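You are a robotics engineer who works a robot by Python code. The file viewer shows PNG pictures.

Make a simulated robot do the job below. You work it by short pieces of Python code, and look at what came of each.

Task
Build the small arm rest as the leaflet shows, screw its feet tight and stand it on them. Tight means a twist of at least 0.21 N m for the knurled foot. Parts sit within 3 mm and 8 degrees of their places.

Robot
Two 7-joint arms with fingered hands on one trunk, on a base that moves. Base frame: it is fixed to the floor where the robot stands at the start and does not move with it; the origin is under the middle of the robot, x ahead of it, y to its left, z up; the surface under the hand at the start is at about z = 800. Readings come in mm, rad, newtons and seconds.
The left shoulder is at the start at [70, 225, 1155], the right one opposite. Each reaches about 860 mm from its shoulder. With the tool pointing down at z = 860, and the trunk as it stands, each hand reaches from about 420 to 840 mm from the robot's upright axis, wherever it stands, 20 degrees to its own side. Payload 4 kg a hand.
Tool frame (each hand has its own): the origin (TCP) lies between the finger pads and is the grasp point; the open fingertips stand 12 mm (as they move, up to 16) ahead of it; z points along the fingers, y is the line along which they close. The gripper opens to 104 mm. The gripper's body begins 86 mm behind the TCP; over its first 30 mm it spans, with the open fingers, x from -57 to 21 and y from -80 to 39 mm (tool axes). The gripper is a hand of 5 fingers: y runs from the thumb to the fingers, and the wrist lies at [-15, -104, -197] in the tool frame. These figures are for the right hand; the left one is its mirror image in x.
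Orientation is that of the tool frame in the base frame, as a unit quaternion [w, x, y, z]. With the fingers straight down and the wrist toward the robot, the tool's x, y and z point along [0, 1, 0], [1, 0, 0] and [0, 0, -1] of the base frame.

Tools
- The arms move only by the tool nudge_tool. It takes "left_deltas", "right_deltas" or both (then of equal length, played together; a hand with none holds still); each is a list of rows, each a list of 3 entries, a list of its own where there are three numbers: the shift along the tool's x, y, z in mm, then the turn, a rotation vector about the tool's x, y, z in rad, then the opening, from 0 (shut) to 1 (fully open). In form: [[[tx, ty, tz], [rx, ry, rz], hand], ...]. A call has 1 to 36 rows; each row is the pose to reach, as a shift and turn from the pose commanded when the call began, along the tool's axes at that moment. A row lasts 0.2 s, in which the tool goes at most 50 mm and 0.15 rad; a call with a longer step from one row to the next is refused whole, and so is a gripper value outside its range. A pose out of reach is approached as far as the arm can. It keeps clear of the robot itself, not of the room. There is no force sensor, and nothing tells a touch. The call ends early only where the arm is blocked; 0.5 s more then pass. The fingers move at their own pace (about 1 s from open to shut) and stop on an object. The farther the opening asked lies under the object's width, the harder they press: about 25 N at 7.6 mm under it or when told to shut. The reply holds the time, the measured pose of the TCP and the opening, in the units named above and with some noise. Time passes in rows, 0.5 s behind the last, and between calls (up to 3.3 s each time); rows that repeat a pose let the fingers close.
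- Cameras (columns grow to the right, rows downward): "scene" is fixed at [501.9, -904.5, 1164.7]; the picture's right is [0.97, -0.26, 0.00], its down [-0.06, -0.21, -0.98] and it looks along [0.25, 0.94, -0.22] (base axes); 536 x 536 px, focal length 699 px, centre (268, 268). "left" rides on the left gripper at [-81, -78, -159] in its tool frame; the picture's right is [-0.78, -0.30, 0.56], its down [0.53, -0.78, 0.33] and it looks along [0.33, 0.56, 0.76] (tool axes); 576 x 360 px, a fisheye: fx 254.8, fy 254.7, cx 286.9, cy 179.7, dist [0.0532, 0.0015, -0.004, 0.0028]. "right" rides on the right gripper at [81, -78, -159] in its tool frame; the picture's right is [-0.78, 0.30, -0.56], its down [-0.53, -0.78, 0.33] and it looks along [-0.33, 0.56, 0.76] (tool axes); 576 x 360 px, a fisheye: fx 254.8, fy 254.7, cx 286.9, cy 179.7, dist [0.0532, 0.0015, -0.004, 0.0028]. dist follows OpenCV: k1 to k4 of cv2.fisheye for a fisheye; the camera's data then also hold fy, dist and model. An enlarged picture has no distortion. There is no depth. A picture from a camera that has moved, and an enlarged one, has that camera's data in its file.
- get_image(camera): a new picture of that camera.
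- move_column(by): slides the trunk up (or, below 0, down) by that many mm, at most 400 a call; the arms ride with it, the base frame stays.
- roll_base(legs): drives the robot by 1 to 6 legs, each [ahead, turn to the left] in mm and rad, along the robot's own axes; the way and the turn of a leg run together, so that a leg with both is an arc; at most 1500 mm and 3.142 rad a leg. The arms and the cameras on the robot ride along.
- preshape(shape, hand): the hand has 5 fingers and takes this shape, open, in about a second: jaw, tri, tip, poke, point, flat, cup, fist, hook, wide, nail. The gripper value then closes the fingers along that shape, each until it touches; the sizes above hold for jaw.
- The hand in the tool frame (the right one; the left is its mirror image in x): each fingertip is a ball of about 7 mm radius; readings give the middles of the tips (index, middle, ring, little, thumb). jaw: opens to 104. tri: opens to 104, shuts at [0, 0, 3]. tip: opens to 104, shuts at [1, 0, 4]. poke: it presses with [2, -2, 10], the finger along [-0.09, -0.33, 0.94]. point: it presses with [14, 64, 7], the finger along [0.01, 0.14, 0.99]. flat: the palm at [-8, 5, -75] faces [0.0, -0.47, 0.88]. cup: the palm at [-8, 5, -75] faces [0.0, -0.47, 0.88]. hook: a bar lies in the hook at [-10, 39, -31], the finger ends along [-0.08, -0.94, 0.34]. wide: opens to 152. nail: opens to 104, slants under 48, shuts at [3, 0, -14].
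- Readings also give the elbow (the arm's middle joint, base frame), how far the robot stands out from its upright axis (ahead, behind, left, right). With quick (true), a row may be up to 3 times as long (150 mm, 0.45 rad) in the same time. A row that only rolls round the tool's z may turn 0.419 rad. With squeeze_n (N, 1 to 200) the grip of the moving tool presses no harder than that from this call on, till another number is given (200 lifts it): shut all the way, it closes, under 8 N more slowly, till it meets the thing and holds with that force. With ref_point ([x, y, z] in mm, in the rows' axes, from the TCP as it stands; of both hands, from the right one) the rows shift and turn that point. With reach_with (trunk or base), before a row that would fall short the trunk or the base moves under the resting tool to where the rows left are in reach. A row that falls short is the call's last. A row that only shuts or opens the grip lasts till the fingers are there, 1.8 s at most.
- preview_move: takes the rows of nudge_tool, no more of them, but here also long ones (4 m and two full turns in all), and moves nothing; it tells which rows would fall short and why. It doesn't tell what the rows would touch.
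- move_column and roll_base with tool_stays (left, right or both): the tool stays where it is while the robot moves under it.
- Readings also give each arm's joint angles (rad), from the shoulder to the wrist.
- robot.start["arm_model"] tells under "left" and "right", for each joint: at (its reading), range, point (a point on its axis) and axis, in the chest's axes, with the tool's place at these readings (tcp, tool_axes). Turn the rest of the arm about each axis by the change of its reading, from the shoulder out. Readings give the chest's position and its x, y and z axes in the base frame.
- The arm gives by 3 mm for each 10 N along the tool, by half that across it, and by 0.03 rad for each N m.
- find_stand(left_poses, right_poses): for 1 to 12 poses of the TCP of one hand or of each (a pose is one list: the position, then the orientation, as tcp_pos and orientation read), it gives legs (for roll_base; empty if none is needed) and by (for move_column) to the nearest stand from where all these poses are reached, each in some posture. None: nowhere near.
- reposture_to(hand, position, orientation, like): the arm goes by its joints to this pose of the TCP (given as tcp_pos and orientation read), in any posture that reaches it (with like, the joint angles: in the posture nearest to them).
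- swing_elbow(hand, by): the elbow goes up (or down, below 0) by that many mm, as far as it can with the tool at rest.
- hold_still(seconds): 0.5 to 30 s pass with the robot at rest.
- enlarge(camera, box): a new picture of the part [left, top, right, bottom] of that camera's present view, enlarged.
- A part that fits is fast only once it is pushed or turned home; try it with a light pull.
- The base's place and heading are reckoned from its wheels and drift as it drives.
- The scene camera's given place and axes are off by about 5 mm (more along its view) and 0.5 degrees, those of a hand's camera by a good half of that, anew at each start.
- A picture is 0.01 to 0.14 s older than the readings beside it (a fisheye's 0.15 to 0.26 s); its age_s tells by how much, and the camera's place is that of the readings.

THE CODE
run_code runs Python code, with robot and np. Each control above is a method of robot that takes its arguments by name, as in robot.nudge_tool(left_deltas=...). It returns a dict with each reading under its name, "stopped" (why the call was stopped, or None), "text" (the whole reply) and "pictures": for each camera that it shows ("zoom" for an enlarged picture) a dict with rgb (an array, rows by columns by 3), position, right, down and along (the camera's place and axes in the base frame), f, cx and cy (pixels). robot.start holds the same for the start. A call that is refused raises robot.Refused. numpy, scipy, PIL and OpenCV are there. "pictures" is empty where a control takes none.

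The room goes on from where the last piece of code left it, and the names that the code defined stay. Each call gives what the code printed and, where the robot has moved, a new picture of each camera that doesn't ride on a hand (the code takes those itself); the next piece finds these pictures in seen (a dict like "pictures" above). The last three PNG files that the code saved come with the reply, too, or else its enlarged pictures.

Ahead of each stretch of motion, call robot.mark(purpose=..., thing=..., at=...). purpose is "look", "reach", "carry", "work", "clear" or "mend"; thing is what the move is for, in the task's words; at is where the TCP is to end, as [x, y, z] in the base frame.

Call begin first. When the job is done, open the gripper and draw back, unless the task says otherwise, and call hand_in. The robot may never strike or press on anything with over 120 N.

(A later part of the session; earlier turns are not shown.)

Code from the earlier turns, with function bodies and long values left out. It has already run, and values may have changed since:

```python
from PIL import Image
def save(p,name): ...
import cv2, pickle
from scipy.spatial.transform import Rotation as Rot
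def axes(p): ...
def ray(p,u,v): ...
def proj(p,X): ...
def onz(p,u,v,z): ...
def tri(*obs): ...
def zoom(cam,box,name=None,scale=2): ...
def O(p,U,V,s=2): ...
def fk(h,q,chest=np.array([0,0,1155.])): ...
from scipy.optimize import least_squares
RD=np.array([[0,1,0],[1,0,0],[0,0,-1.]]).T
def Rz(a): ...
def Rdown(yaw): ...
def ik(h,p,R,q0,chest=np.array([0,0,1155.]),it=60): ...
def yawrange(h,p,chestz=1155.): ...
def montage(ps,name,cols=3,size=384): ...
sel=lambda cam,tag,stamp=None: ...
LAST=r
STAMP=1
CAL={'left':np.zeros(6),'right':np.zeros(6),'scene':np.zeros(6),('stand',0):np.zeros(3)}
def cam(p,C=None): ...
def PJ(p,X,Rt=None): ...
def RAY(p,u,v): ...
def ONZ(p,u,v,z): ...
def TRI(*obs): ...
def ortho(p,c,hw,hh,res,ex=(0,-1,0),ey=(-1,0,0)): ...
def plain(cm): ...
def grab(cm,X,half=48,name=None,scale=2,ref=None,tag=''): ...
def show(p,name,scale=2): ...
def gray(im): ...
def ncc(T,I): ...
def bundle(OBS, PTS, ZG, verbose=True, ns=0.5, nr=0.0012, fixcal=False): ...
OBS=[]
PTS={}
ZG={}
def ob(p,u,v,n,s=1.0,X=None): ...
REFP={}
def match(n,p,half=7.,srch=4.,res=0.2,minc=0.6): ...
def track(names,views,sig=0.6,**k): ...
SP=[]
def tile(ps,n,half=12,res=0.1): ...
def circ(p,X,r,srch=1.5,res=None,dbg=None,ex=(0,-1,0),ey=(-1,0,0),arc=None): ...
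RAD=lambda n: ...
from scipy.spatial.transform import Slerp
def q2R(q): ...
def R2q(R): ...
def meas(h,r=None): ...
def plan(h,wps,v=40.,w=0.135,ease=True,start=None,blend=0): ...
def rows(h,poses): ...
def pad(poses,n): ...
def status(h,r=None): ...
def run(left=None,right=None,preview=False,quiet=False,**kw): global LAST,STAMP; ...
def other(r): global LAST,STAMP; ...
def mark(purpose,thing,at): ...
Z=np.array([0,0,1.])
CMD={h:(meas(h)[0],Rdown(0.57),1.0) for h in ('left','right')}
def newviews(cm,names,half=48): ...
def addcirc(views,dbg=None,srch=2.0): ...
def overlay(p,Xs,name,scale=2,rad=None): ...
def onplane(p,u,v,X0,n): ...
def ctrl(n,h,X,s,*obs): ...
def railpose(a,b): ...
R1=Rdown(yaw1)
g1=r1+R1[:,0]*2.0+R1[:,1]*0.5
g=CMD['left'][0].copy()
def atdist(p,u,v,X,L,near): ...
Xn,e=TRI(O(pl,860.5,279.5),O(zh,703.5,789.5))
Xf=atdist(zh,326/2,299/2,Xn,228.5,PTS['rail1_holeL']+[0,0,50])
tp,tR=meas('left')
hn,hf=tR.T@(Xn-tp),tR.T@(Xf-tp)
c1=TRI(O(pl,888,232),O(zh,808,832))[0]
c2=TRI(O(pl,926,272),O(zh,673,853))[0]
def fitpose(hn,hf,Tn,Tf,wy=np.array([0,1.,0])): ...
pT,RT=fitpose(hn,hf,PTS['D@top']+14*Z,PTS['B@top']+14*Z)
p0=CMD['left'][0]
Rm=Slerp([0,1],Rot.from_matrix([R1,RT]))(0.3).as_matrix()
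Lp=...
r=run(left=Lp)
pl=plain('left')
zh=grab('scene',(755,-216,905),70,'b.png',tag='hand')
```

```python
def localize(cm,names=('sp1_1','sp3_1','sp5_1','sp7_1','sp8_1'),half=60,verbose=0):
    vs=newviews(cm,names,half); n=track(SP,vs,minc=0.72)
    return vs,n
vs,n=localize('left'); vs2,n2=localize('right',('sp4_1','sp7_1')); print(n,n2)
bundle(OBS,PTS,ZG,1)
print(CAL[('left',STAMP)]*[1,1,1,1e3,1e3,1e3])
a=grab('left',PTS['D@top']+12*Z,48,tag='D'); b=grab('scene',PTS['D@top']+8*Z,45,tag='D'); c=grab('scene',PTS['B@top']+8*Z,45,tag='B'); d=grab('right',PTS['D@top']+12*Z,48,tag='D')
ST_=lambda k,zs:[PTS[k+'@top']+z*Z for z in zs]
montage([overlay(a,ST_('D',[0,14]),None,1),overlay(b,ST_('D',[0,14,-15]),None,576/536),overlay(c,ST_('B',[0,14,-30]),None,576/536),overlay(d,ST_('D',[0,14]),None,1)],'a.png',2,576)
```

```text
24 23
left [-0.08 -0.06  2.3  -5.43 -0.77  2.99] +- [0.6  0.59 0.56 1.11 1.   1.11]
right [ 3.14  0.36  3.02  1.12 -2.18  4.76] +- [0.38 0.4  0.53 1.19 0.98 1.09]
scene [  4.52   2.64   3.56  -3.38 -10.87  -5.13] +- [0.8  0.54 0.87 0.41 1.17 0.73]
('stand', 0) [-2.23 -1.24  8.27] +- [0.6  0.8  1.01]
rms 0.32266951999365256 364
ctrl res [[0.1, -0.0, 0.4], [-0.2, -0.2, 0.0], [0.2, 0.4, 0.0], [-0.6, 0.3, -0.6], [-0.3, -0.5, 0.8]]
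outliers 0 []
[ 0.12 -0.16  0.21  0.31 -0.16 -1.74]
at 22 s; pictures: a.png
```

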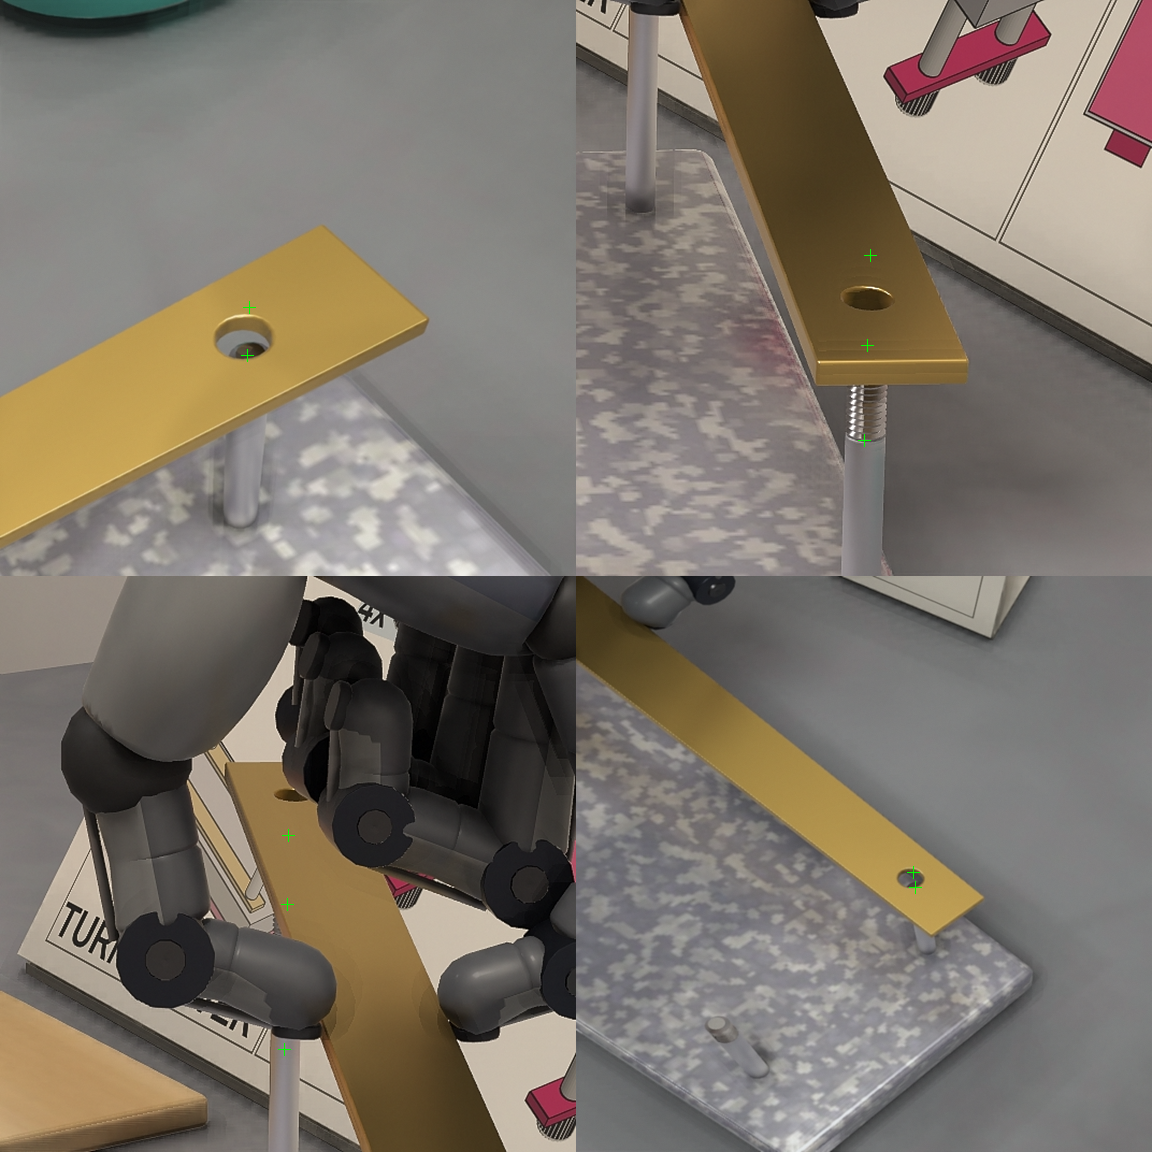

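```python
k=536/576
Xn,e=TRI((a,244,337),(b,291*k,298*k),(d,334.5,302)); print('near',Xn-PTS['D@top'],e)
Xf=atdist(c,293.5*k,219*k,Xn,229.6,PTS['B@top']+20*Z); print('far',Xf-PTS['B@top'])
print('stud spacing',np.linalg.norm(PTS['B@top']-PTS['D@top']),np.linalg.norm(PTS['rail1_holeL']-PTS['rail1_holeR']))
cn1=TRI((a,322,225),(b,(967-576)*k,354*k),(d,984-576,899-576));cn2=TRI((a,429,319),(b,(817-576)*k,361*k),(d,933-576,933-576)); print(cn1,cn2,(cn1[0]+cn2[0])/2-Xn,np.linalg.norm(cn1[0]-cn2[0]))
e1=ortho(c,Xf,16,16,0.05)[0]; show(c['rgb'][170:240,200:310],'a.png',9)
pc,Rc,_=CMD['left']; hn,hf=Rc.T@(Xn-pc),Rc.T@(Xf-pc); print(hn,hf,np.degrees(np.arctan2(hn[2]-hf[2],hf[0]-hn[0])))
```

```text
near [-0.02  1.15  7.03] [0.25 0.18 0.3 ]
far [ 1.08  0.76 21.97]
stud spacing 229.30153077122068 229.61409013113922
(array([ 742.02, -348.99,  906.39]), array([0.25, 0.42, 0.34])) (array([ 721.32, -345.03,  906.26]), array([0.51, 0.17, 0.65])) [ -3.57 -19.35  -1.09] 21.07136795738585
[-116.18   -0.81   12.13] [109.69  -3.71 -28.99] 10.318495078139586
at 22 s; pictures: a.png
```

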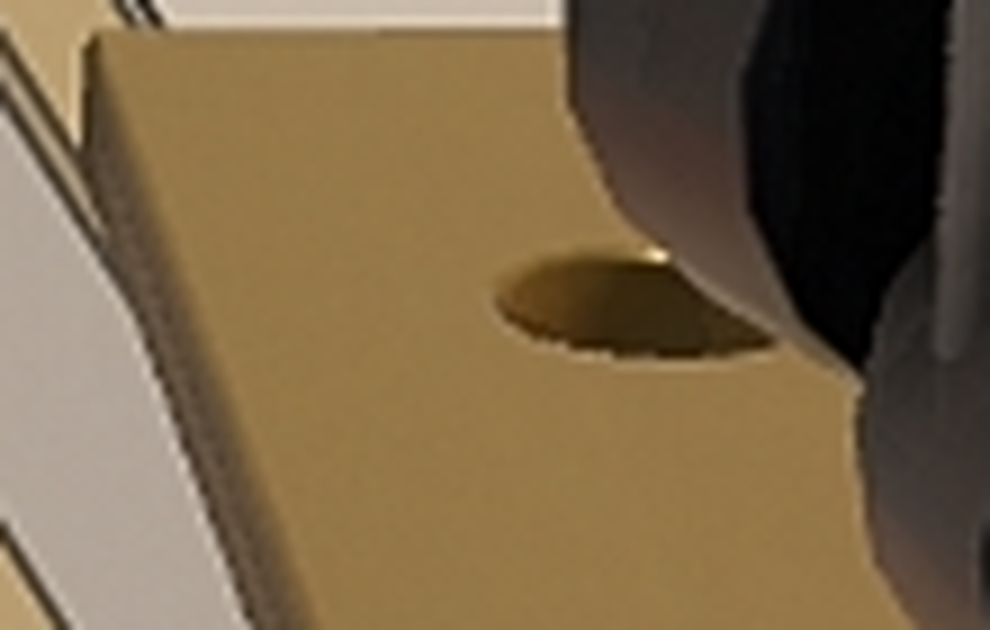

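```python
def creep(h,deg,piv=np.array([-3.3,-2,-7.])): return piv+Rot.from_euler('y',deg,degrees=True).apply(h-piv)
hn2,hf2=creep(hn,0.7),creep(hf,0.7); print(hn2,hf2)
pT,RT=fitpose(hn2,hf2,PTS['D@top']+7.5*Z,PTS['B@top']+7.5*Z); print(pT,Rot.from_matrix(RT@RD.T).as_euler('zyx',degrees=True))
Lp=plan('left',[(pT,RT,None)],v=4,w=0.04,ease=False)
r=run(left=Lp)
vs,n=localize('left');bundle(OBS,PTS,ZG,0)
a=grab('left',PTS['D@top']+8*Z,48,tag='D'); b=grab('scene',PTS['D@top']+8*Z,45,tag='D'); c=grab('scene',PTS['B@top']+8*Z,45,tag='B'); d=grab('right',PTS['D@top']+8*Z,48,tag='D')
def crop(p,X,h=48,s=6,marks=()):
    u,v=PJ(p,X); u0,v0=int(u)-h,int(v)-h
    im=np.array(Image.fromarray(p['rgb']).crop((u0,v0,u0+2*h,v0+2*h)).resize((2*h*s,2*h*s),Image.LANCZOS))
    for M in marks:
        uu,vv=(PJ(p,M)-[u0,v0])*s; cv2.drawMarker(im,(int(uu),int(vv)),(0,255,0),cv2.MARKER_CROSS,14,1)
    return im,(lambda U,V:(p,u0+(U%(2*h*s))/s,v0+(V%(2*h*s))/s))
cr=[crop(p,PTS[k+'@top']+7.5*Z,marks=ST_(k,[0,7.5])) for p,k in ((a,'D'),(b,'D'),(c,'B'),(d,'D'))]
montage([x[0] for x in cr],'a.png',2,576)
```

```text
[-115.94   -0.81   13.51] [109.41  -3.71 -30.37]
[ 757.92 -214.8   898.99] [-10.64   2.06 -10.83]
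left tcp [ 758.1 -214.1  900.1] err [0.18 0.7  1.11] rot err mrad [-2.6   0.49 -0.11] grip 15.3 elbow [468.4, 87.7, 1021.1] chest z 1235.3 t 23.4
at 23 s; pictures: scene, a.png
```

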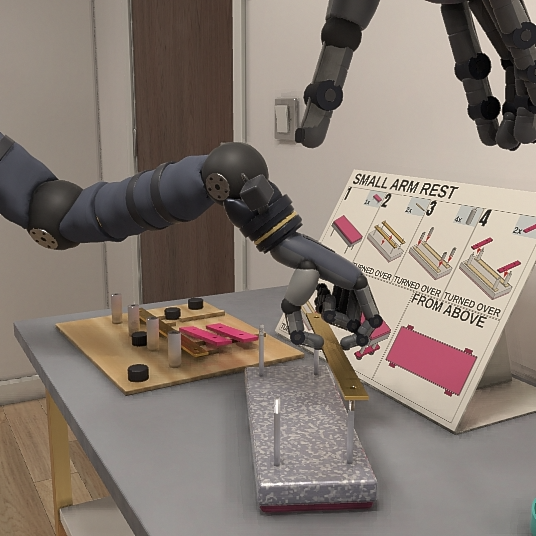

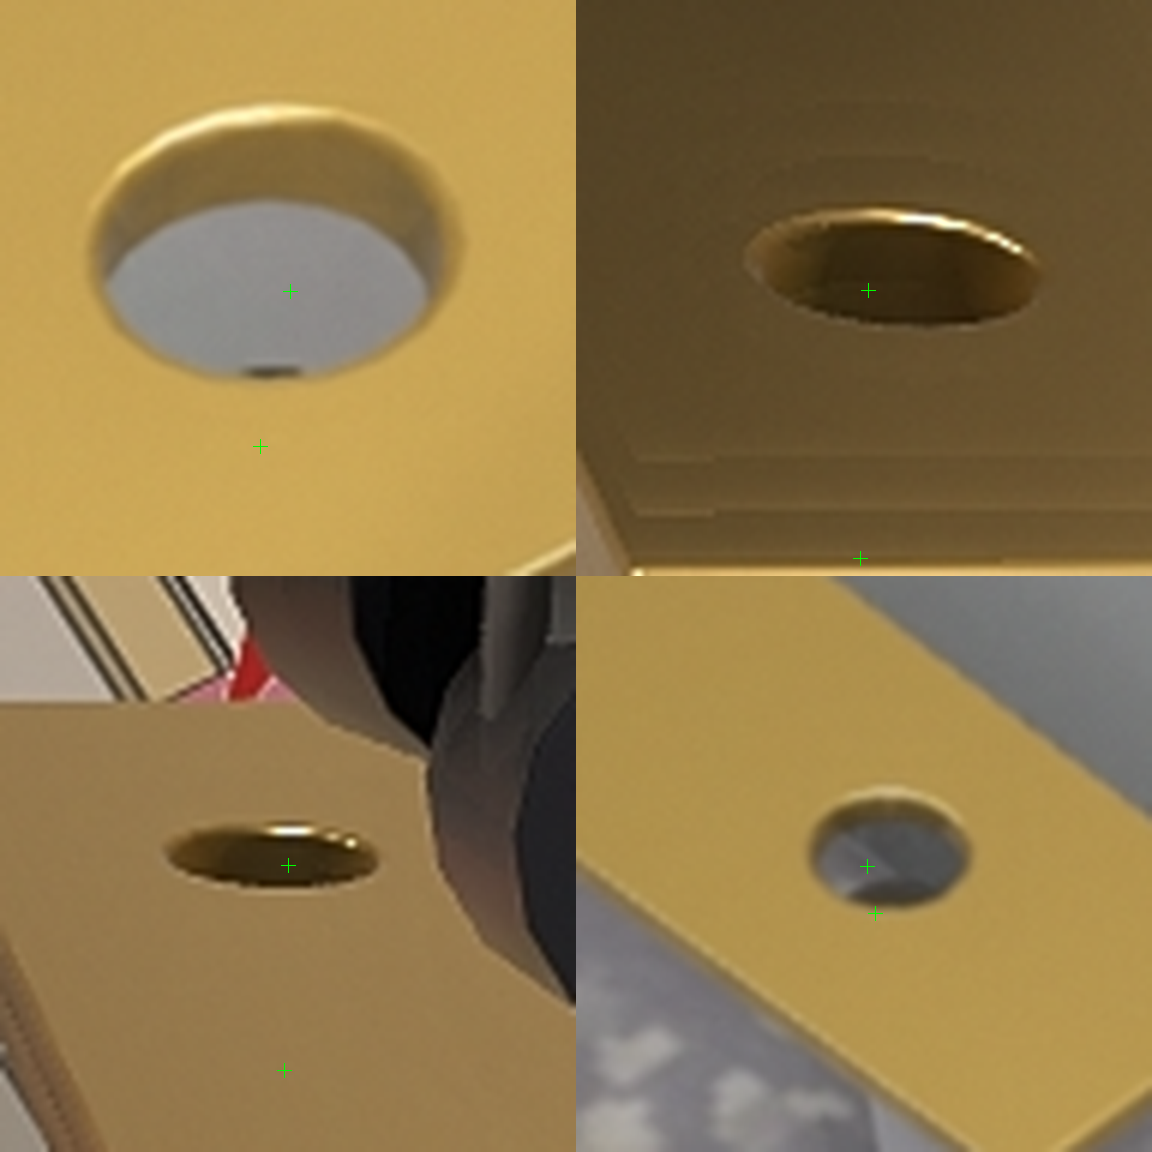

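```python
Xn,e=TRI(cr[0][1](274,240),cr[1][1](894,265)); print('near',Xn-PTS['D@top'],e)
Xf=atdist(*cr[2][1](271,853),Xn,229.3,PTS['B@top']+8*Z); print('far',Xf-PTS['B@top'])
pc,Rc,_=CMD['left']; hn,hf=Rc.T@(Xn-pc),Rc.T@(Xf-pc); print(hn,hf,np.degrees(np.arctan2(hn[2]-hf[2],hf[0]-hn[0])))
W=[]
for dz,cp in ((6,0.3),(4,0.45),(1.5,0.6),(-2,0.75),(-7,0.9)):
    W.append((*fitpose(creep(hn,cp),creep(hf,cp),PTS['D@top']+dz*Z,PTS['B@top']+dz*Z),0.0))
print(W[0][0]-pc)
r=run(left=W)
b=grab('scene',PTS['D@top'],45,tag='D'); c=grab('scene',PTS['B@top'],45,tag='B');a=grab('left',PTS['D@top'],48,tag='D')
montage([a,b,c],'a.png',2,576)
```

```text
near [ 0.77 -0.29  8.34] [0.22 0.22]
far [-0.61  0.09  7.99]
[-116.01   -0.04   12.59] [109.09  -4.37 -30.88] 10.931061315417503
[-0.08  0.06 -2.17]
left tcp [ 758.4 -215.2  885.1] err [ 0.57 -0.38  1.3 ] rot err mrad [ 4.64  1.8  -2.62] grip 15.3 elbow [467.8, 86.4, 1012.9] chest z 1235.3 t 24.8
at 25 s; pictures: scene, a.png
```

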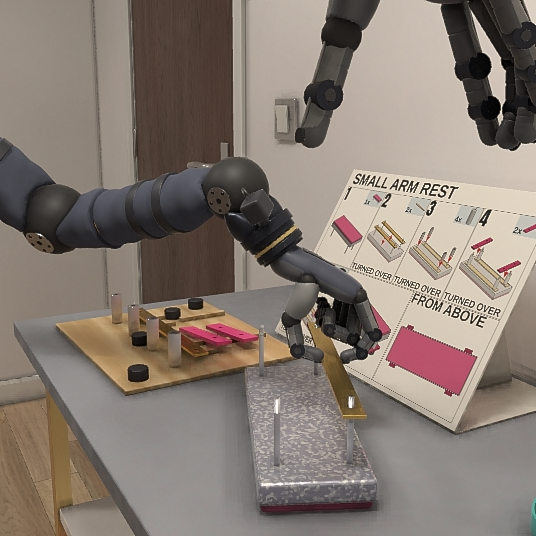

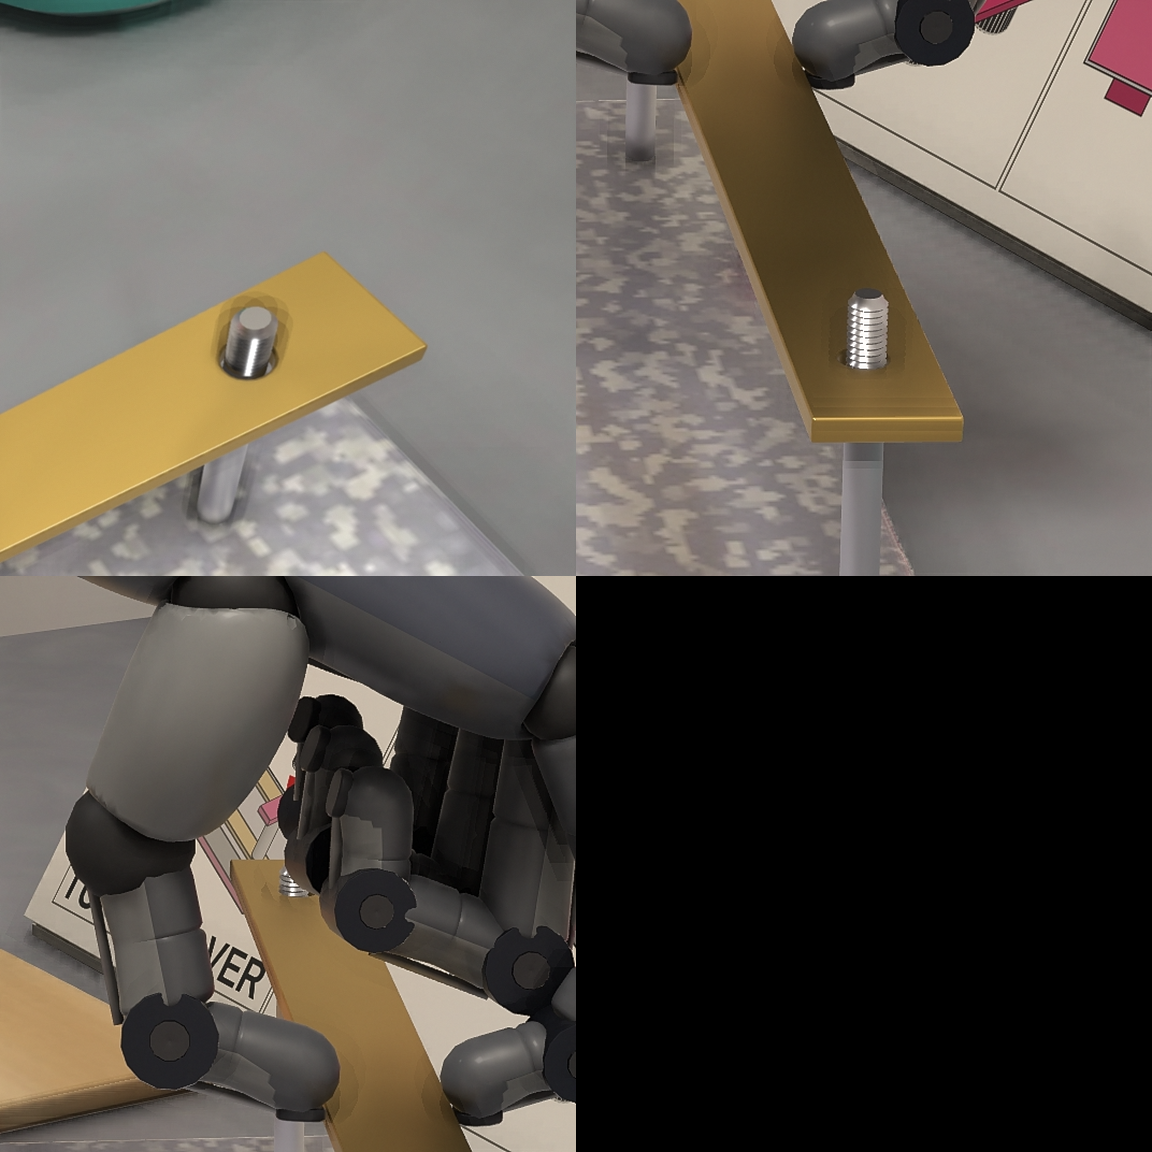

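```python
W=[]
for dz,cp in ((-13,1.8),(-22,2.3),(-33,2.6),(-44,2.8),(-53,2.9),(-59,3.0),(-63.5,3.1)):
    W.append((*fitpose(creep(hn,cp),creep(hf,cp),PTS['D@top']+dz*Z,PTS['B@top']+dz*Z),0.0))
r=run(left=W)
b=grab('scene',(750,-220,850),70,'a.png',tag='hand')
```

```text
left tcp [ 757.7 -216.5  828.4] err [-0.07 -1.4   1.16] rot err mrad [ 0.04  1.61 -0.27] grip 6.4 elbow [445.4, 80.7, 997.5] chest z 1235.2 t 26.6
at 27 s; pictures: scene, a.png
```

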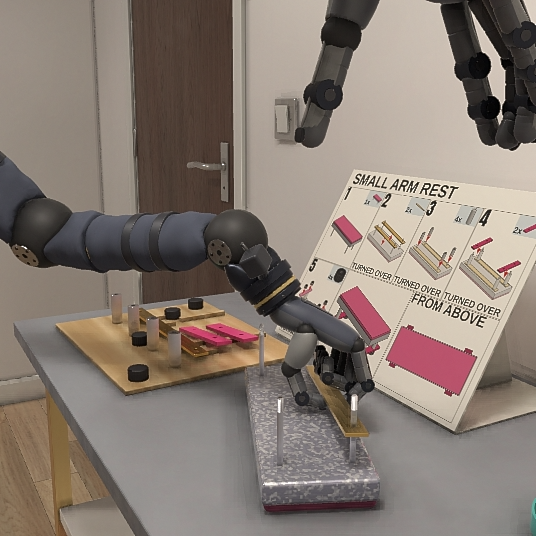

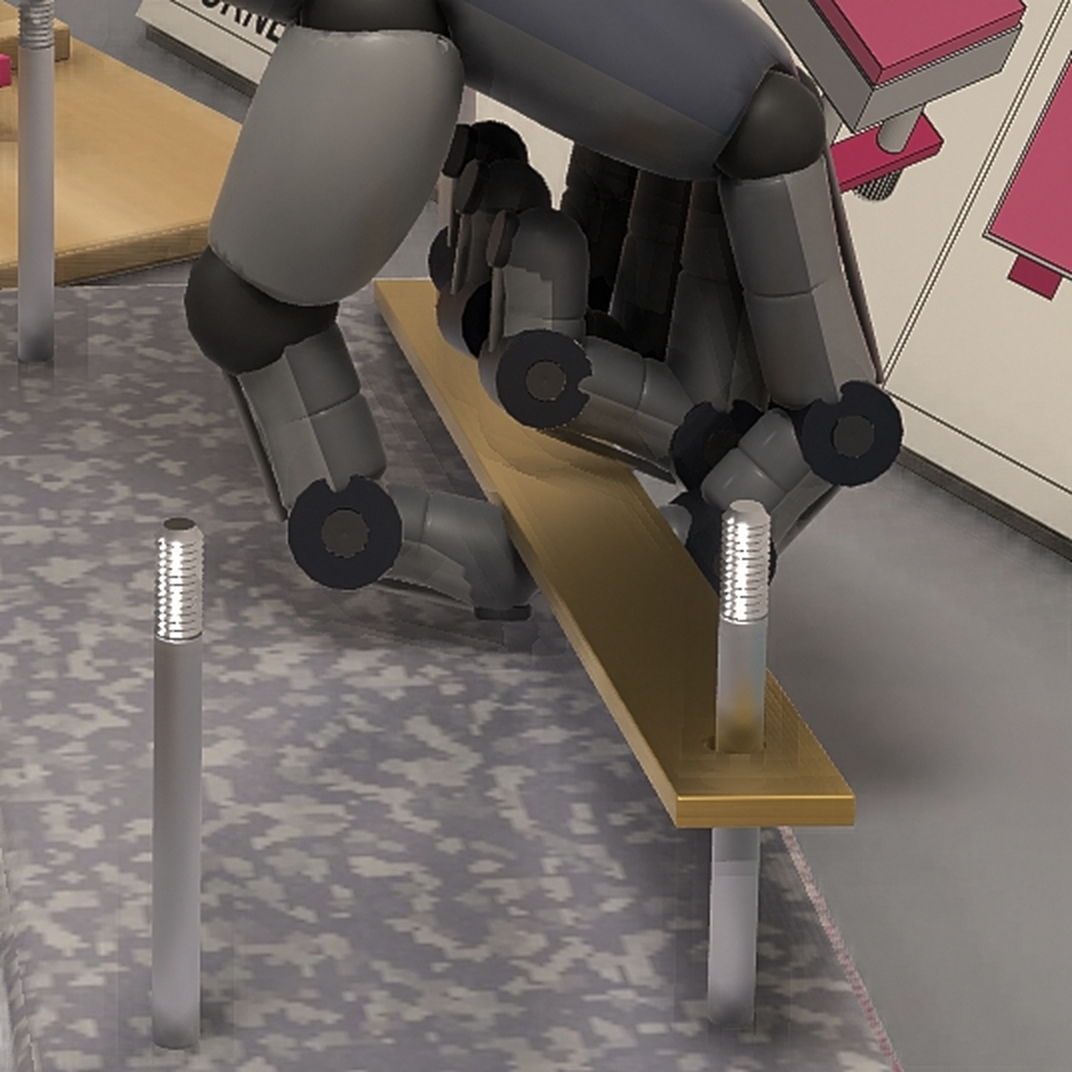

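```python
mark('mend','first brass rail',CMD['left'][0])
p_,R_,_=CMD['left']
r=run(left=[(p_,R_,w/104) for w in (14,22,30,36)])
print(r['left_fingertips'])
b=grab('scene',(750,-220,850),70,'a.png',tag='hand')
show(plain('left'),'b.png')
```

```text
left tcp [ 758.3 -217.1  832.9] err [ 0.53 -2.    5.66] rot err mrad [-4.56 -2.17  0.3 ] grip 36.5 elbow [447.9, 83.9, 997.1] chest z 1235.0 t 28.6
[[-1.7, 25.9, -13.7], [9.4, -4.7, -47.5], [25.4, -7.2, -56.1], [37.3, -7.4, -62.1], [-2.0, -25.5, -14.7]]
at 29 s; pictures: scene, a.png, b.png
```

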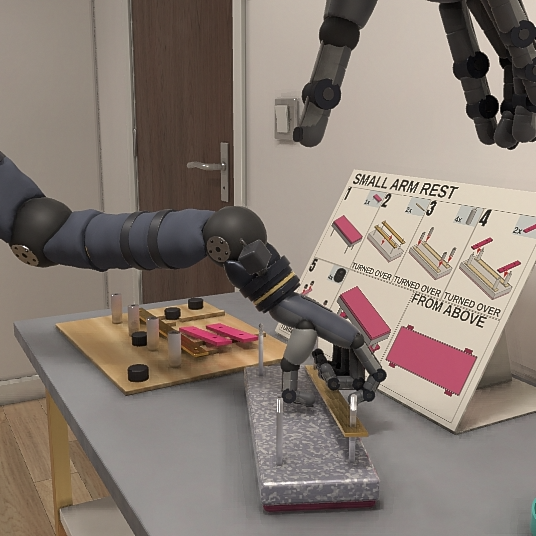

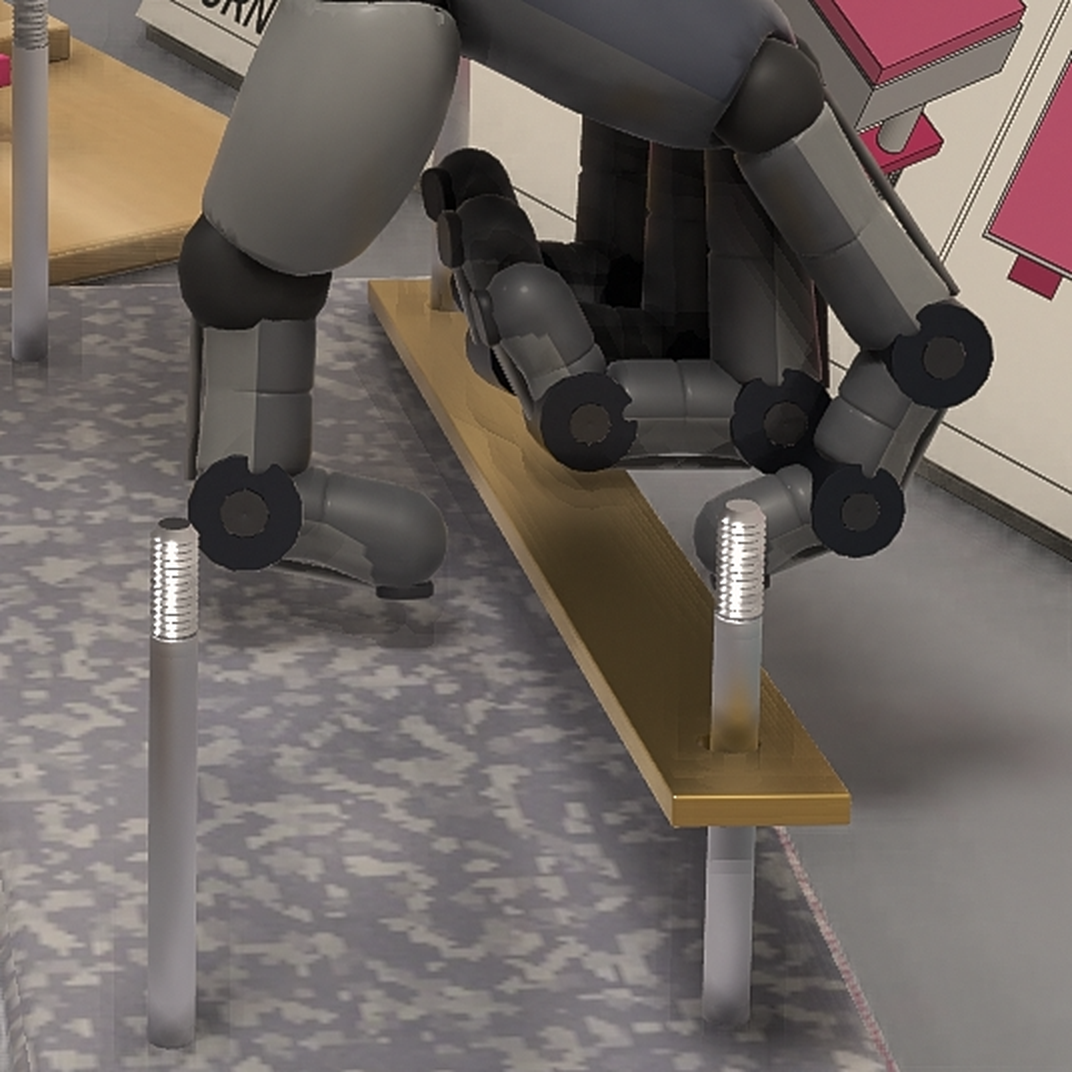

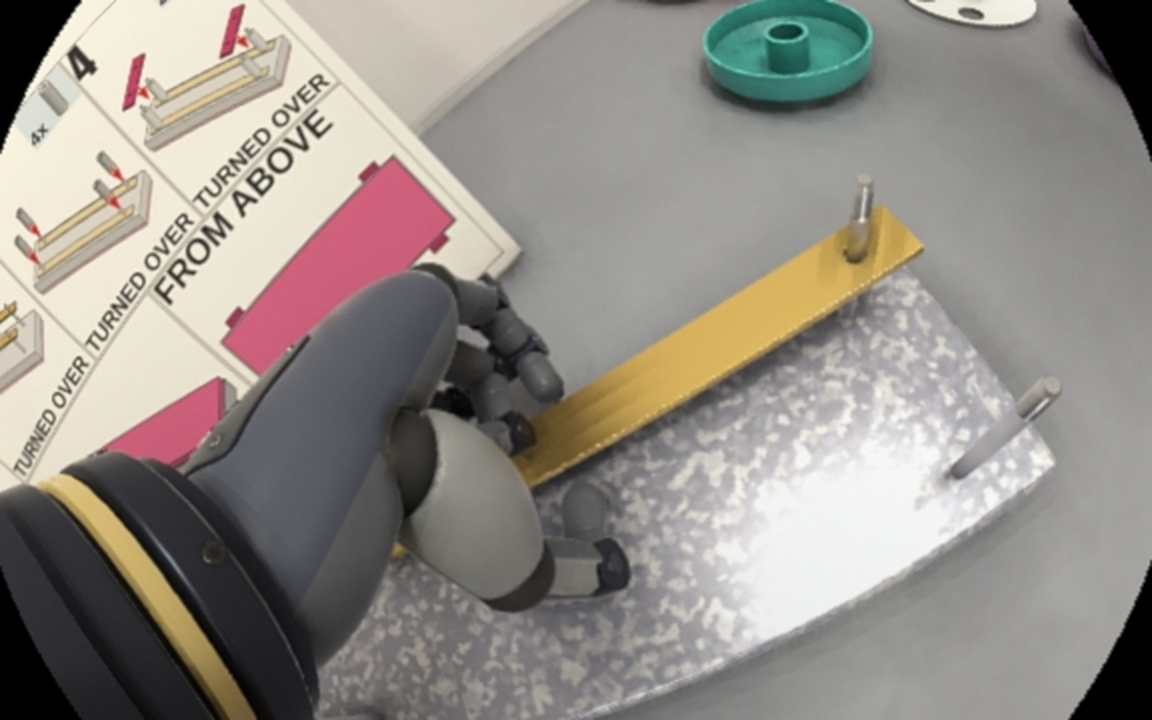

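```python
lib6=r'''
TOPN=SP+[k+s for k in 'ABCD' for s in ('@top','@bot')]
C0=np.mean([PTS[k+'@bot'] for k in 'ABCD'],0)
TOP=np.zeros(3)
def tw(X,T=None):
    T=TOP if T is None else T
    return Rot.from_rotvec([0,0,T[2]]).apply(np.asarray(X)-C0)+C0+[T[0],T[1],0]
def S(k): return tw(PTS[k+'@top'])
def matchT(n,p,half=7.,srch=4.,res=0.2,minc=0.72):
    X=tw(PTS[n]); rp,ru,rv=REFP[n]; Xr=ONZ(rp,ru,rv,X[2])
    h,w=p['rgb'].shape[:2]; u,v=PJ(p,X)
    if not(0<u<w and 0<v<h): return None
    Rr=Rot.from_rotvec([0,0,TOP[2]])
    T,ok,_=ortho(rp,Xr,half+4,half+4,res); I,ok2,f=ortho(p,X,half+srch+4,half+srch+4,res,Rr.apply([0,-1,0]),Rr.apply([-1,0,0]))
    b=int(4/res)
    if ok2[b:-b,b:-b].mean()<0.999: return None
    m=ncc(gray(T)[b:-b,b:-b],gray(I)[b:-b,b:-b])
    if m is None or m[2]<minc: return None
    return PJ(p,f(I.shape[1]/2+m[0],I.shape[0]/2+m[1]))
def topviews(cm,names,half):
    ref=plain(cm);H,W=ref['rgb'].shape[:2];out=[]
    for n in names:
        X=tw(PTS[n]);u,v=PJ(ref,X)
        if 20<u<W-20 and 20<v<H-20: out.append(grab(cm,X,half,ref=ref,tag=n))
    return out
def locate(cams=('left',),srch=4.,scene=True):
    """pose of the top and of the hand cameras now, from the speckle"""
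    global TOP
    M=[]
    for cm in (('scene',) if scene else ())+tuple(cams):
        for p in topviews(cm,('sp2_1','sp7_1') if cm=='scene' else ('sp0_1','sp2_1','sp4_1','sp6_1','sp8_1'),60):
            for n in SP:
                uv=matchT(n,p,srch=srch)
                if uv is not None: M.append((p,uv,n))
    hs=[c for c in cams]; T0=TOP.copy()
    def mk(x):
        C=dict(CAL)
        for i,c in enumerate(hs): C[(c,STAMP)]=x[3+6*i:9+6*i]*[1,1,1,1e-3,1e-3,1e-3]
        return C,T0+x[:3]*[1,1,1e-3]
    def res(x):
        C,T=mk(x); cache={}; out=[x[:3]/[5,5,30]]+[x[3+6*i:9+6*i]/[.5,.5,.5,1.3,1.3,1.3] for i in range(len(hs))]
        for p,uv,n in M:
            if id(p) not in cache: cache[id(p)]=cam(p,C)
            out.append((PJ(p,tw(PTS[n],T),cache[id(p)])-uv)/0.6)
        return np.concatenate(out)
    s=least_squares(res,np.zeros(3+6*len(hs)),loss='soft_l1',f_scale=2)
    C,TOP=mk(s.x); CAL.update(C)
    print('top',TOP*[1,1,1e3],'n',{c:sum(m[0]['cam']==c for m in M) for c in ('scene',)+tuple(cams)},'rms',round(float(np.sqrt(np.mean(s.fun**2))),2),'cam',s.x[3:])
'''
exec(lib6)
locate(('left','right'),srch=6)
for k in 'ABCD': print(k,S(k))
b=grab('scene',(750,-220,850),70,tag='hand')
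axis=(S('B')-S('D'));axis/=np.linalg.norm(axis)
print('near',onplane(b,731/2,745/2,S('D'),axis),'far',onplane(b,448/2,305/2,S('B'),axis),PTS['A@bot'][2])
```

```text
top [ 1.18  1.17 13.17] n {'scene': 23, 'left': 13, 'right': 44} rms 0.37 cam [ 0.28 -0.58 -0.83 -0.81 -0.25 -0.51  0.36 -0.35 -0.03 -1.08 -1.17 -1.3 ]
A [706.47 -89.8  900.47]
B [ 775.26 -101.23  900.47]
C [ 669.08 -316.21  900.47]
D [ 737.98 -327.33  900.47]
near [ 737.66 -327.28  868.79] far [ 775.41 -101.25  839.22] 832.3326439988406
at 29 s; pictures: 266_zoom.png, 267_zoom.png, 269_zoom.png
```

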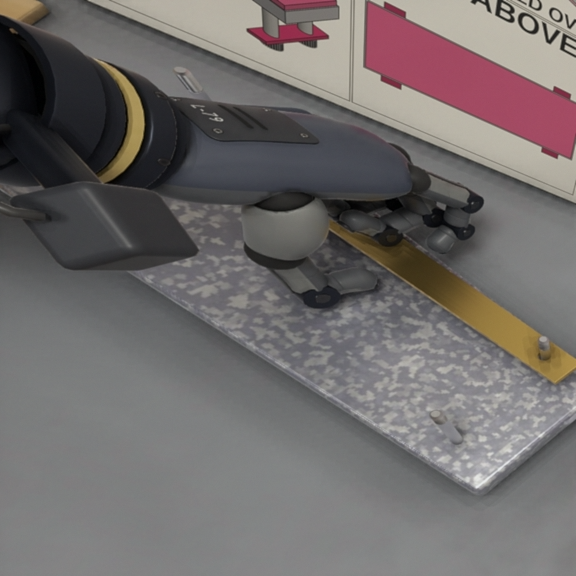

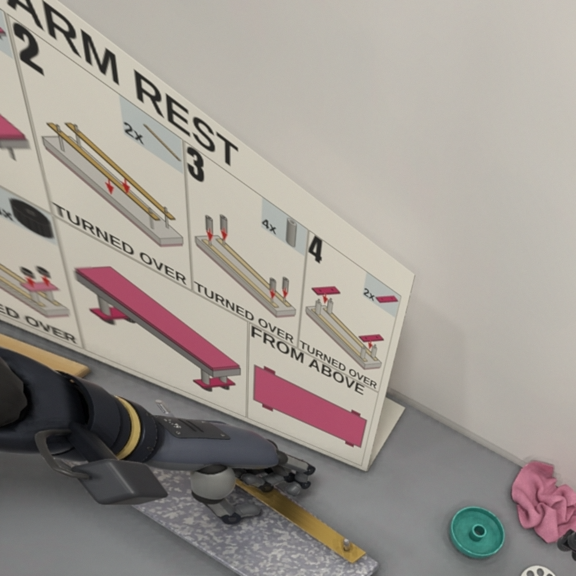

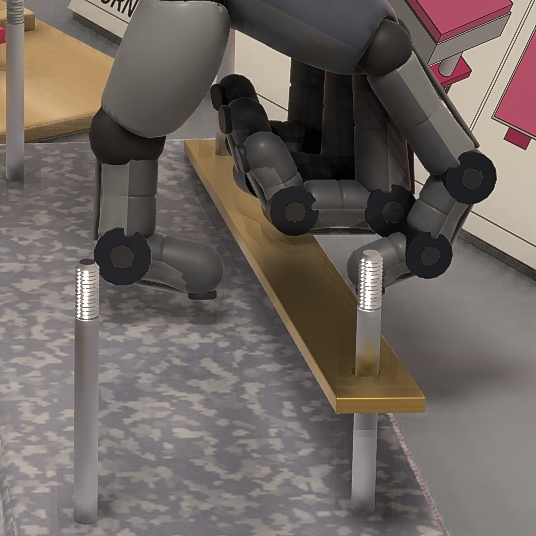

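```python
yawT=np.degrees(np.arctan2(axis[1],axis[0]))-90; print(yawT)
Rp_=Rdown(yawT)@Rot.from_euler('y',5,degrees=True).as_matrix(); print(Rp_[:,2])
pp=S('D')+axis*37; pp[2]=872
mark('mend','first brass rail (press its high end down)',(pp[0],pp[1],831))
p_=CMD['left'][0]
Lp=plan('left',[(p_+[0,0,36],None,None,15),(pp+[2,12,8],Rp_,0.0,18),(pp,None,None,6)],blend=0.5)
Lp+=[Lp[-1]]+plan('left',[(pp-[0,0,24],None,None)],v=5,start=Lp[-1],ease=False)
r=run(left=Lp)
b=grab('scene',(745,-280,860),70,'a.png',tag='hand')
```

```text
-9.362088909466422
[ 0.01  0.09 -1.  ]
left tcp [ 743.2 -294.   857.2] err [-0.8  -3.17  9.2 ] rot err mrad [-8.27 -6.2  -4.15] grip 0.2 elbow [507.6, 1.2, 1087.2] chest z 1234.4 t 32.3
at 32 s; pictures: scene, a.png
```

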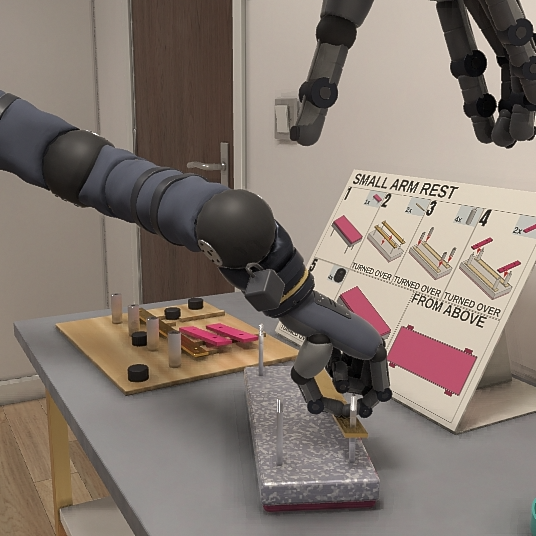

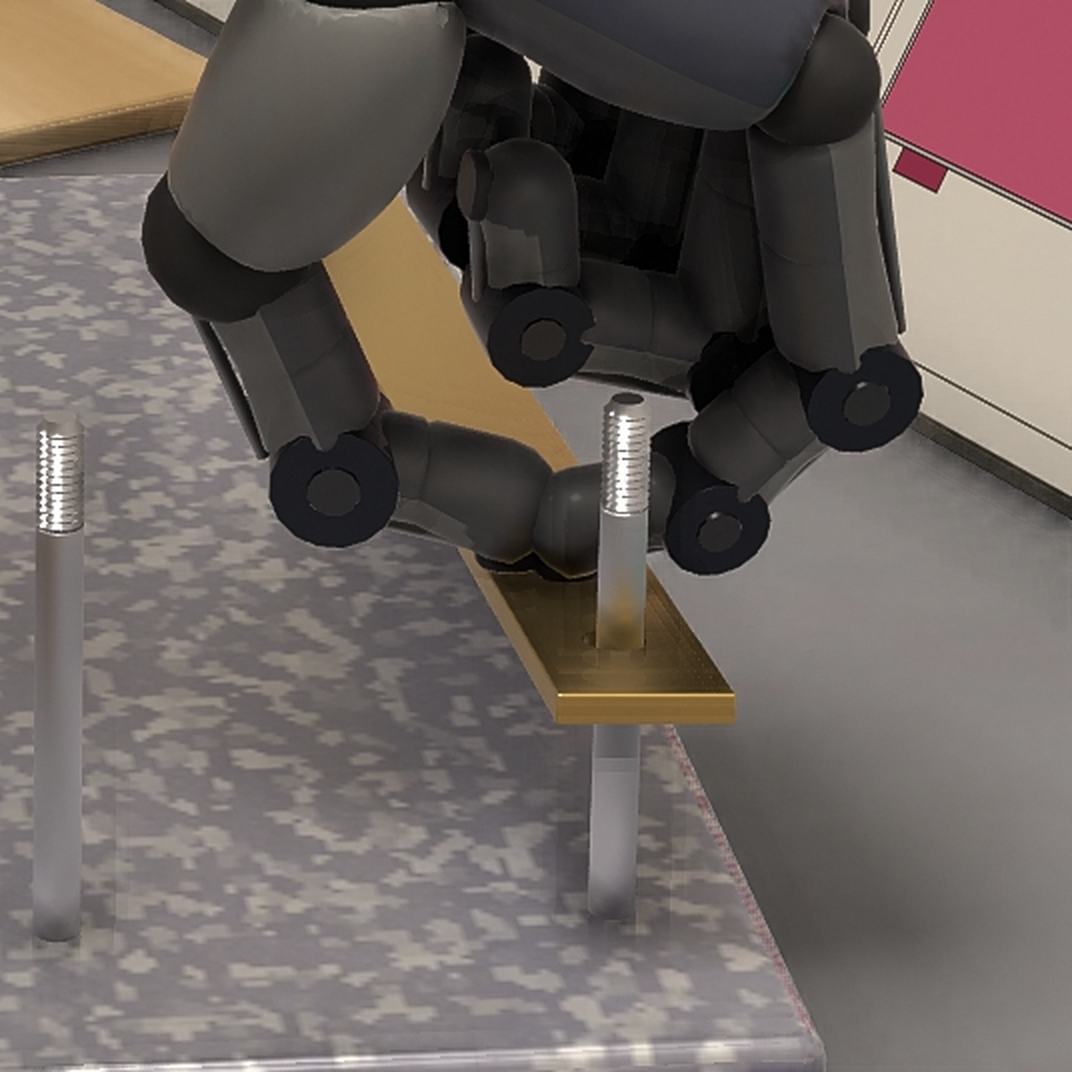

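```python
X=S('D').copy();X[2]=868
a=grab('left',X,48,tag='D');d=grab('right',X,48,tag='D');b=grab('scene',X,45,tag='D')
montage([crop(a,X,96,3)[0],crop(d,X,48,6)[0],crop(b,X,96,3)[0],a],'a.png',2,576)
print(LAST['text'])
```

```text
time_s: 32.3
left_tcp_pos: [743.2, -294.0, 857.2]
left_orientation: [-0.023, 0.763, 0.645, 0.033]
left_grip_width: 0.2
left_shape: nail
left_fingertips: [[-4.9, 2.9, -15.0], [8.1, -3.8, -56.8], [25.2, -6.3, -63.9], [36.8, -5.5, -69.1], [0.0, -7.5, -16.8]]
left_joint angles: [1.093, -0.15, -1.456, 1.042, 0.452, -1.227, 1.117]
left_elbow: [507.6, 1.2, 1087.2]
right_tcp_pos: [687.2, -521.7, 1151.0]
right_orientation: [0.0, 0.704, 0.71, 0.001]
right_grip_width: 103.6
right_shape: jaw
right_fingertips: [[6.0, 58.0, 2.8], [-11.2, 58.9, 3.5], [-28.4, 59.2, -0.4], [-43.1, 56.6, -19.4], [-0.6, -58.9, 1.7]]
right_joint angles: [1.033, 1.096, -0.503, 1.876, 1.133, -1.635, 0.497]
right_elbow: [365.2, -669.7, 1170.0]
left joints allow a turn about the tool's z of: [1.396, -0.349]
trunk travel left (down, up): [-730.0, 210.0]
robot x, y, heading: [146.6, -157.0, 0.01]
stands out: [639.0, 270.0, 308.0, 593.0]
chest position: [146.9, -158.3, 1234.4]
chest axes: [[1.0, 0.0089, 0.0022], [-0.0089, 1.0, 0.0004], [-0.0022, -0.0004, 1.0]]
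at 32 s; pictures: a.png
```

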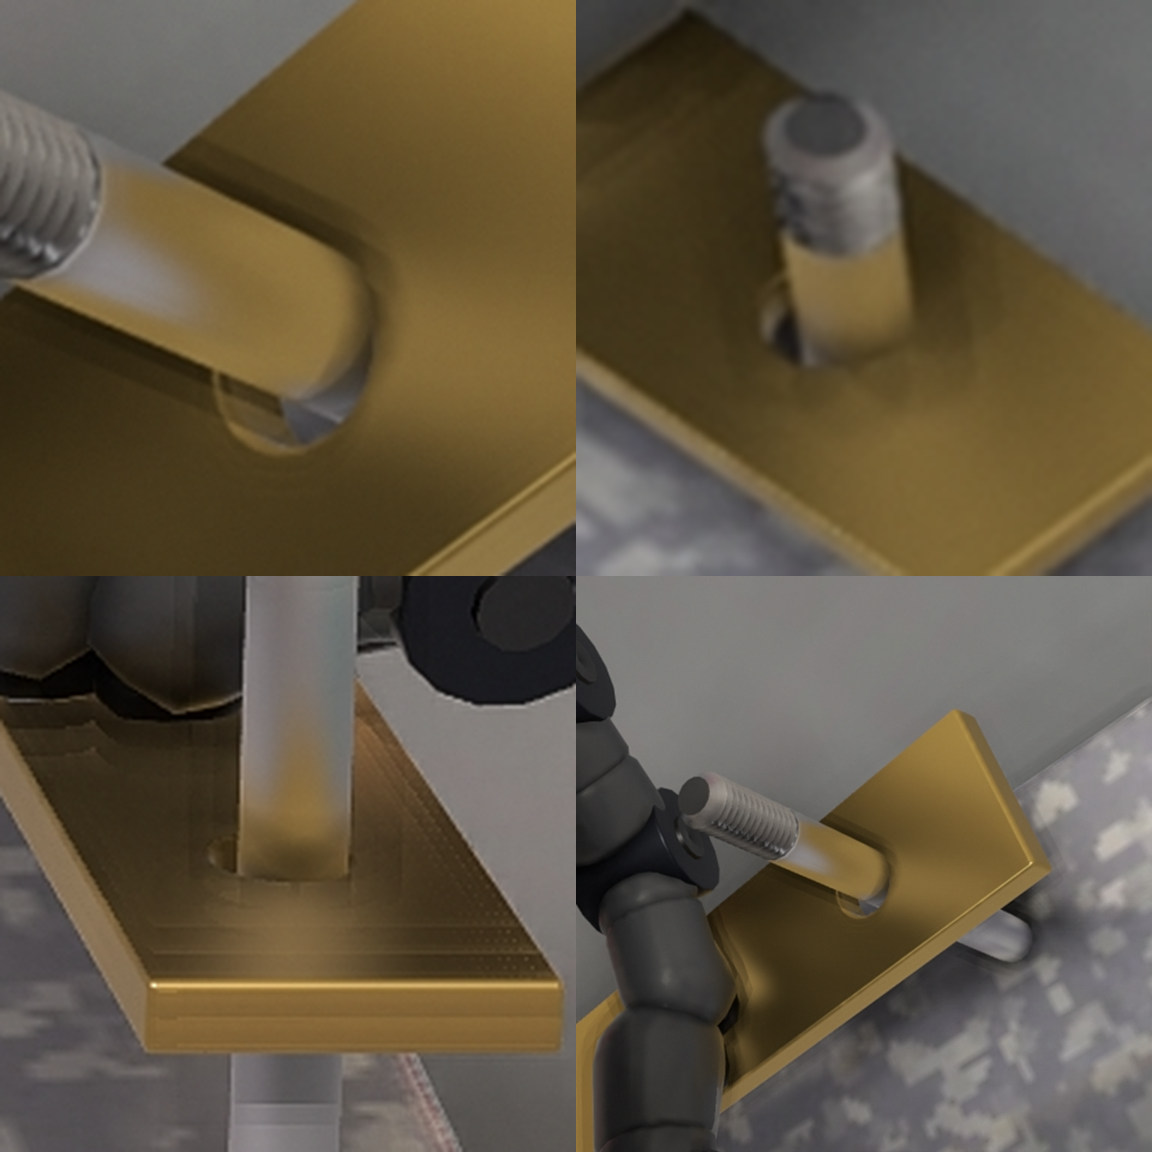

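```python
p_=CMD['left'][0]
r=run(left=plan('left',[(p_-[0,0,7],None,None)],v=2.4,ease=False))
print(r['left_fingertips'])
b=grab('scene',(745,-280,860),70,'a.png',tag='hand')
```

```text
left tcp [ 743.4 -294.1  857.5] err [-0.6  -3.27 16.5 ] rot err mrad [-15.88 -12.54  -7.3 ] grip 0.2 elbow [505.0, 1.4, 1086.7] chest z 1234.9 t 33.3
[[-4.6, 2.2, -16.3], [8.2, -1.8, -59.1], [25.4, -4.7, -65.7], [37.7, -4.9, -70.8], [-1.1, -6.7, -17.7]]
at 33 s; pictures: scene, a.png
```

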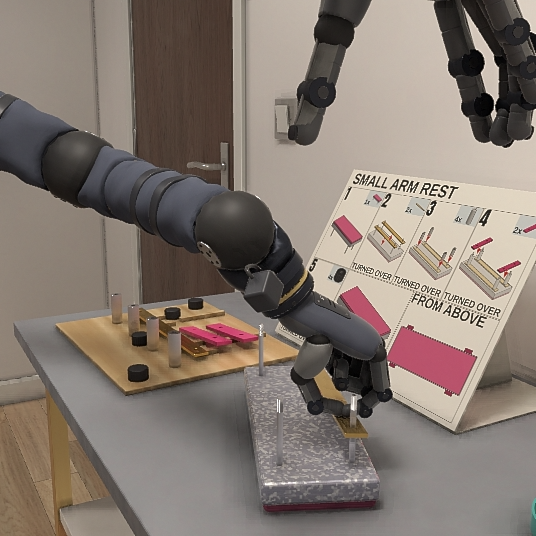

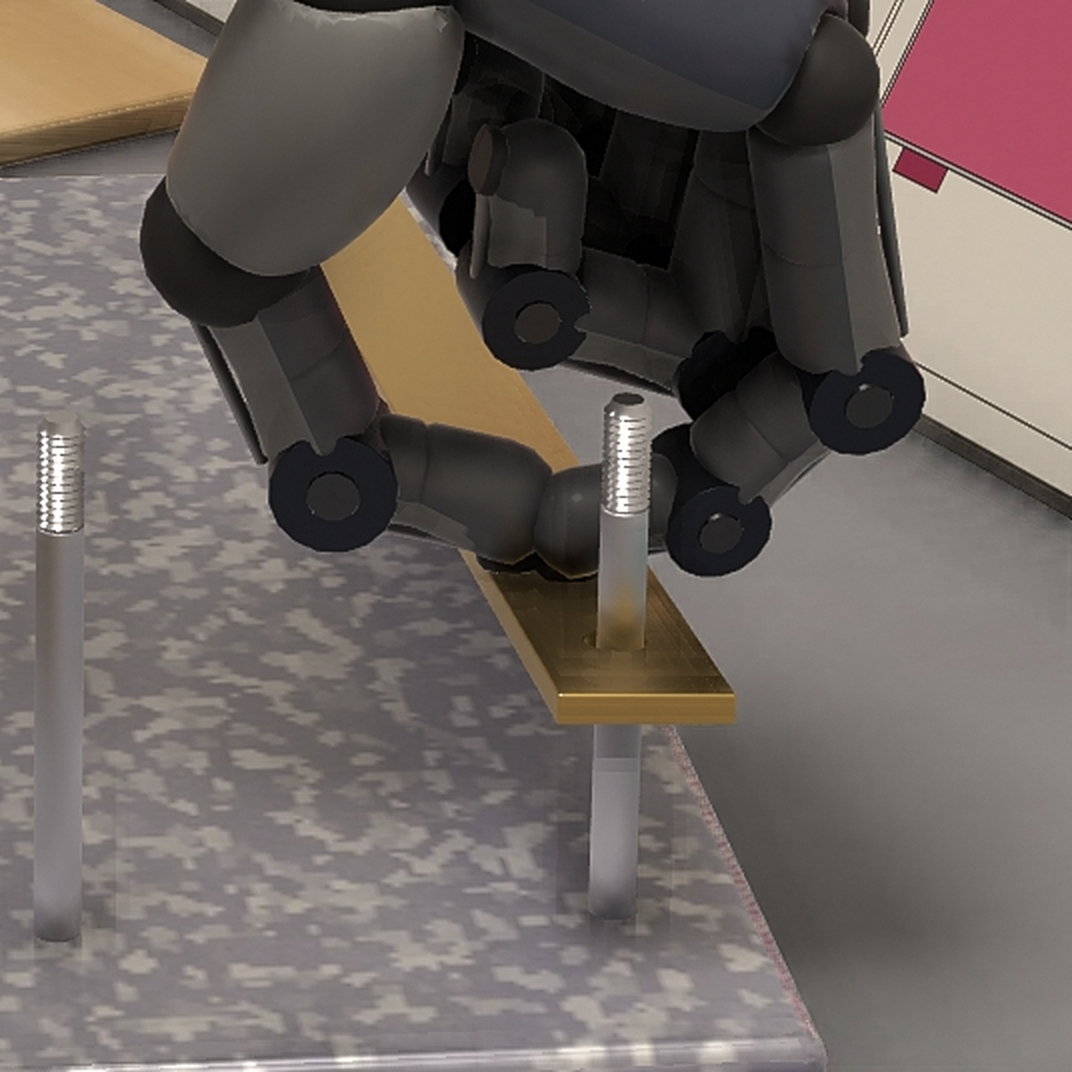

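```python
RL=Rdown(yawT)
pg=S('B')-axis*85+RL[:,0]*3+RL[:,1]*0.5; pg[2]=829
mark('mend','first brass rail (raise its low end)',pg)
p_=CMD['left'][0]
up=p_.copy();up[2]=872
Lp=plan('left',[(up,None,None,12),((up+pg)/2*[1,1,0]+[0,0,874],RL,38/104,25),(pg+[0,0,36],None,None,25)],blend=0.5)
Lp+=[Lp[-1]]*2+plan('left',[(pg,None,None)],v=10,start=Lp[-1])
r=run(left=Lp)
print(r['left_fingertips'])
locate(('left',))
b=grab('scene',pg+[0,0,20],70,'a.png',tag='hand'); a=grab('left',pg+[0,0,12],70,'b.png',tag='hand')
```

```text
left tcp [ 762.4 -181.1  829.5] err [-0.01  1.12  0.5 ] rot err mrad [ 1.29 -1.53 -2.3 ] grip 37.9 elbow [505.0, 114.0, 1077.9] chest z 1237.8 t 37.6
[[-1.6, 25.8, -14.5], [8.6, -3.2, -46.5], [25.0, -8.0, -54.6], [37.0, -8.3, -62.1], [-2.0, -26.8, -14.9]]
top [ 1.29  1.19 12.97] n {'scene': 24, 'left': 20} rms 0.43 cam [ 0.18 -0.71 -0.5  -0.63  0.38 -0.06]
at 38 s; pictures: scene, a.png, b.png
```

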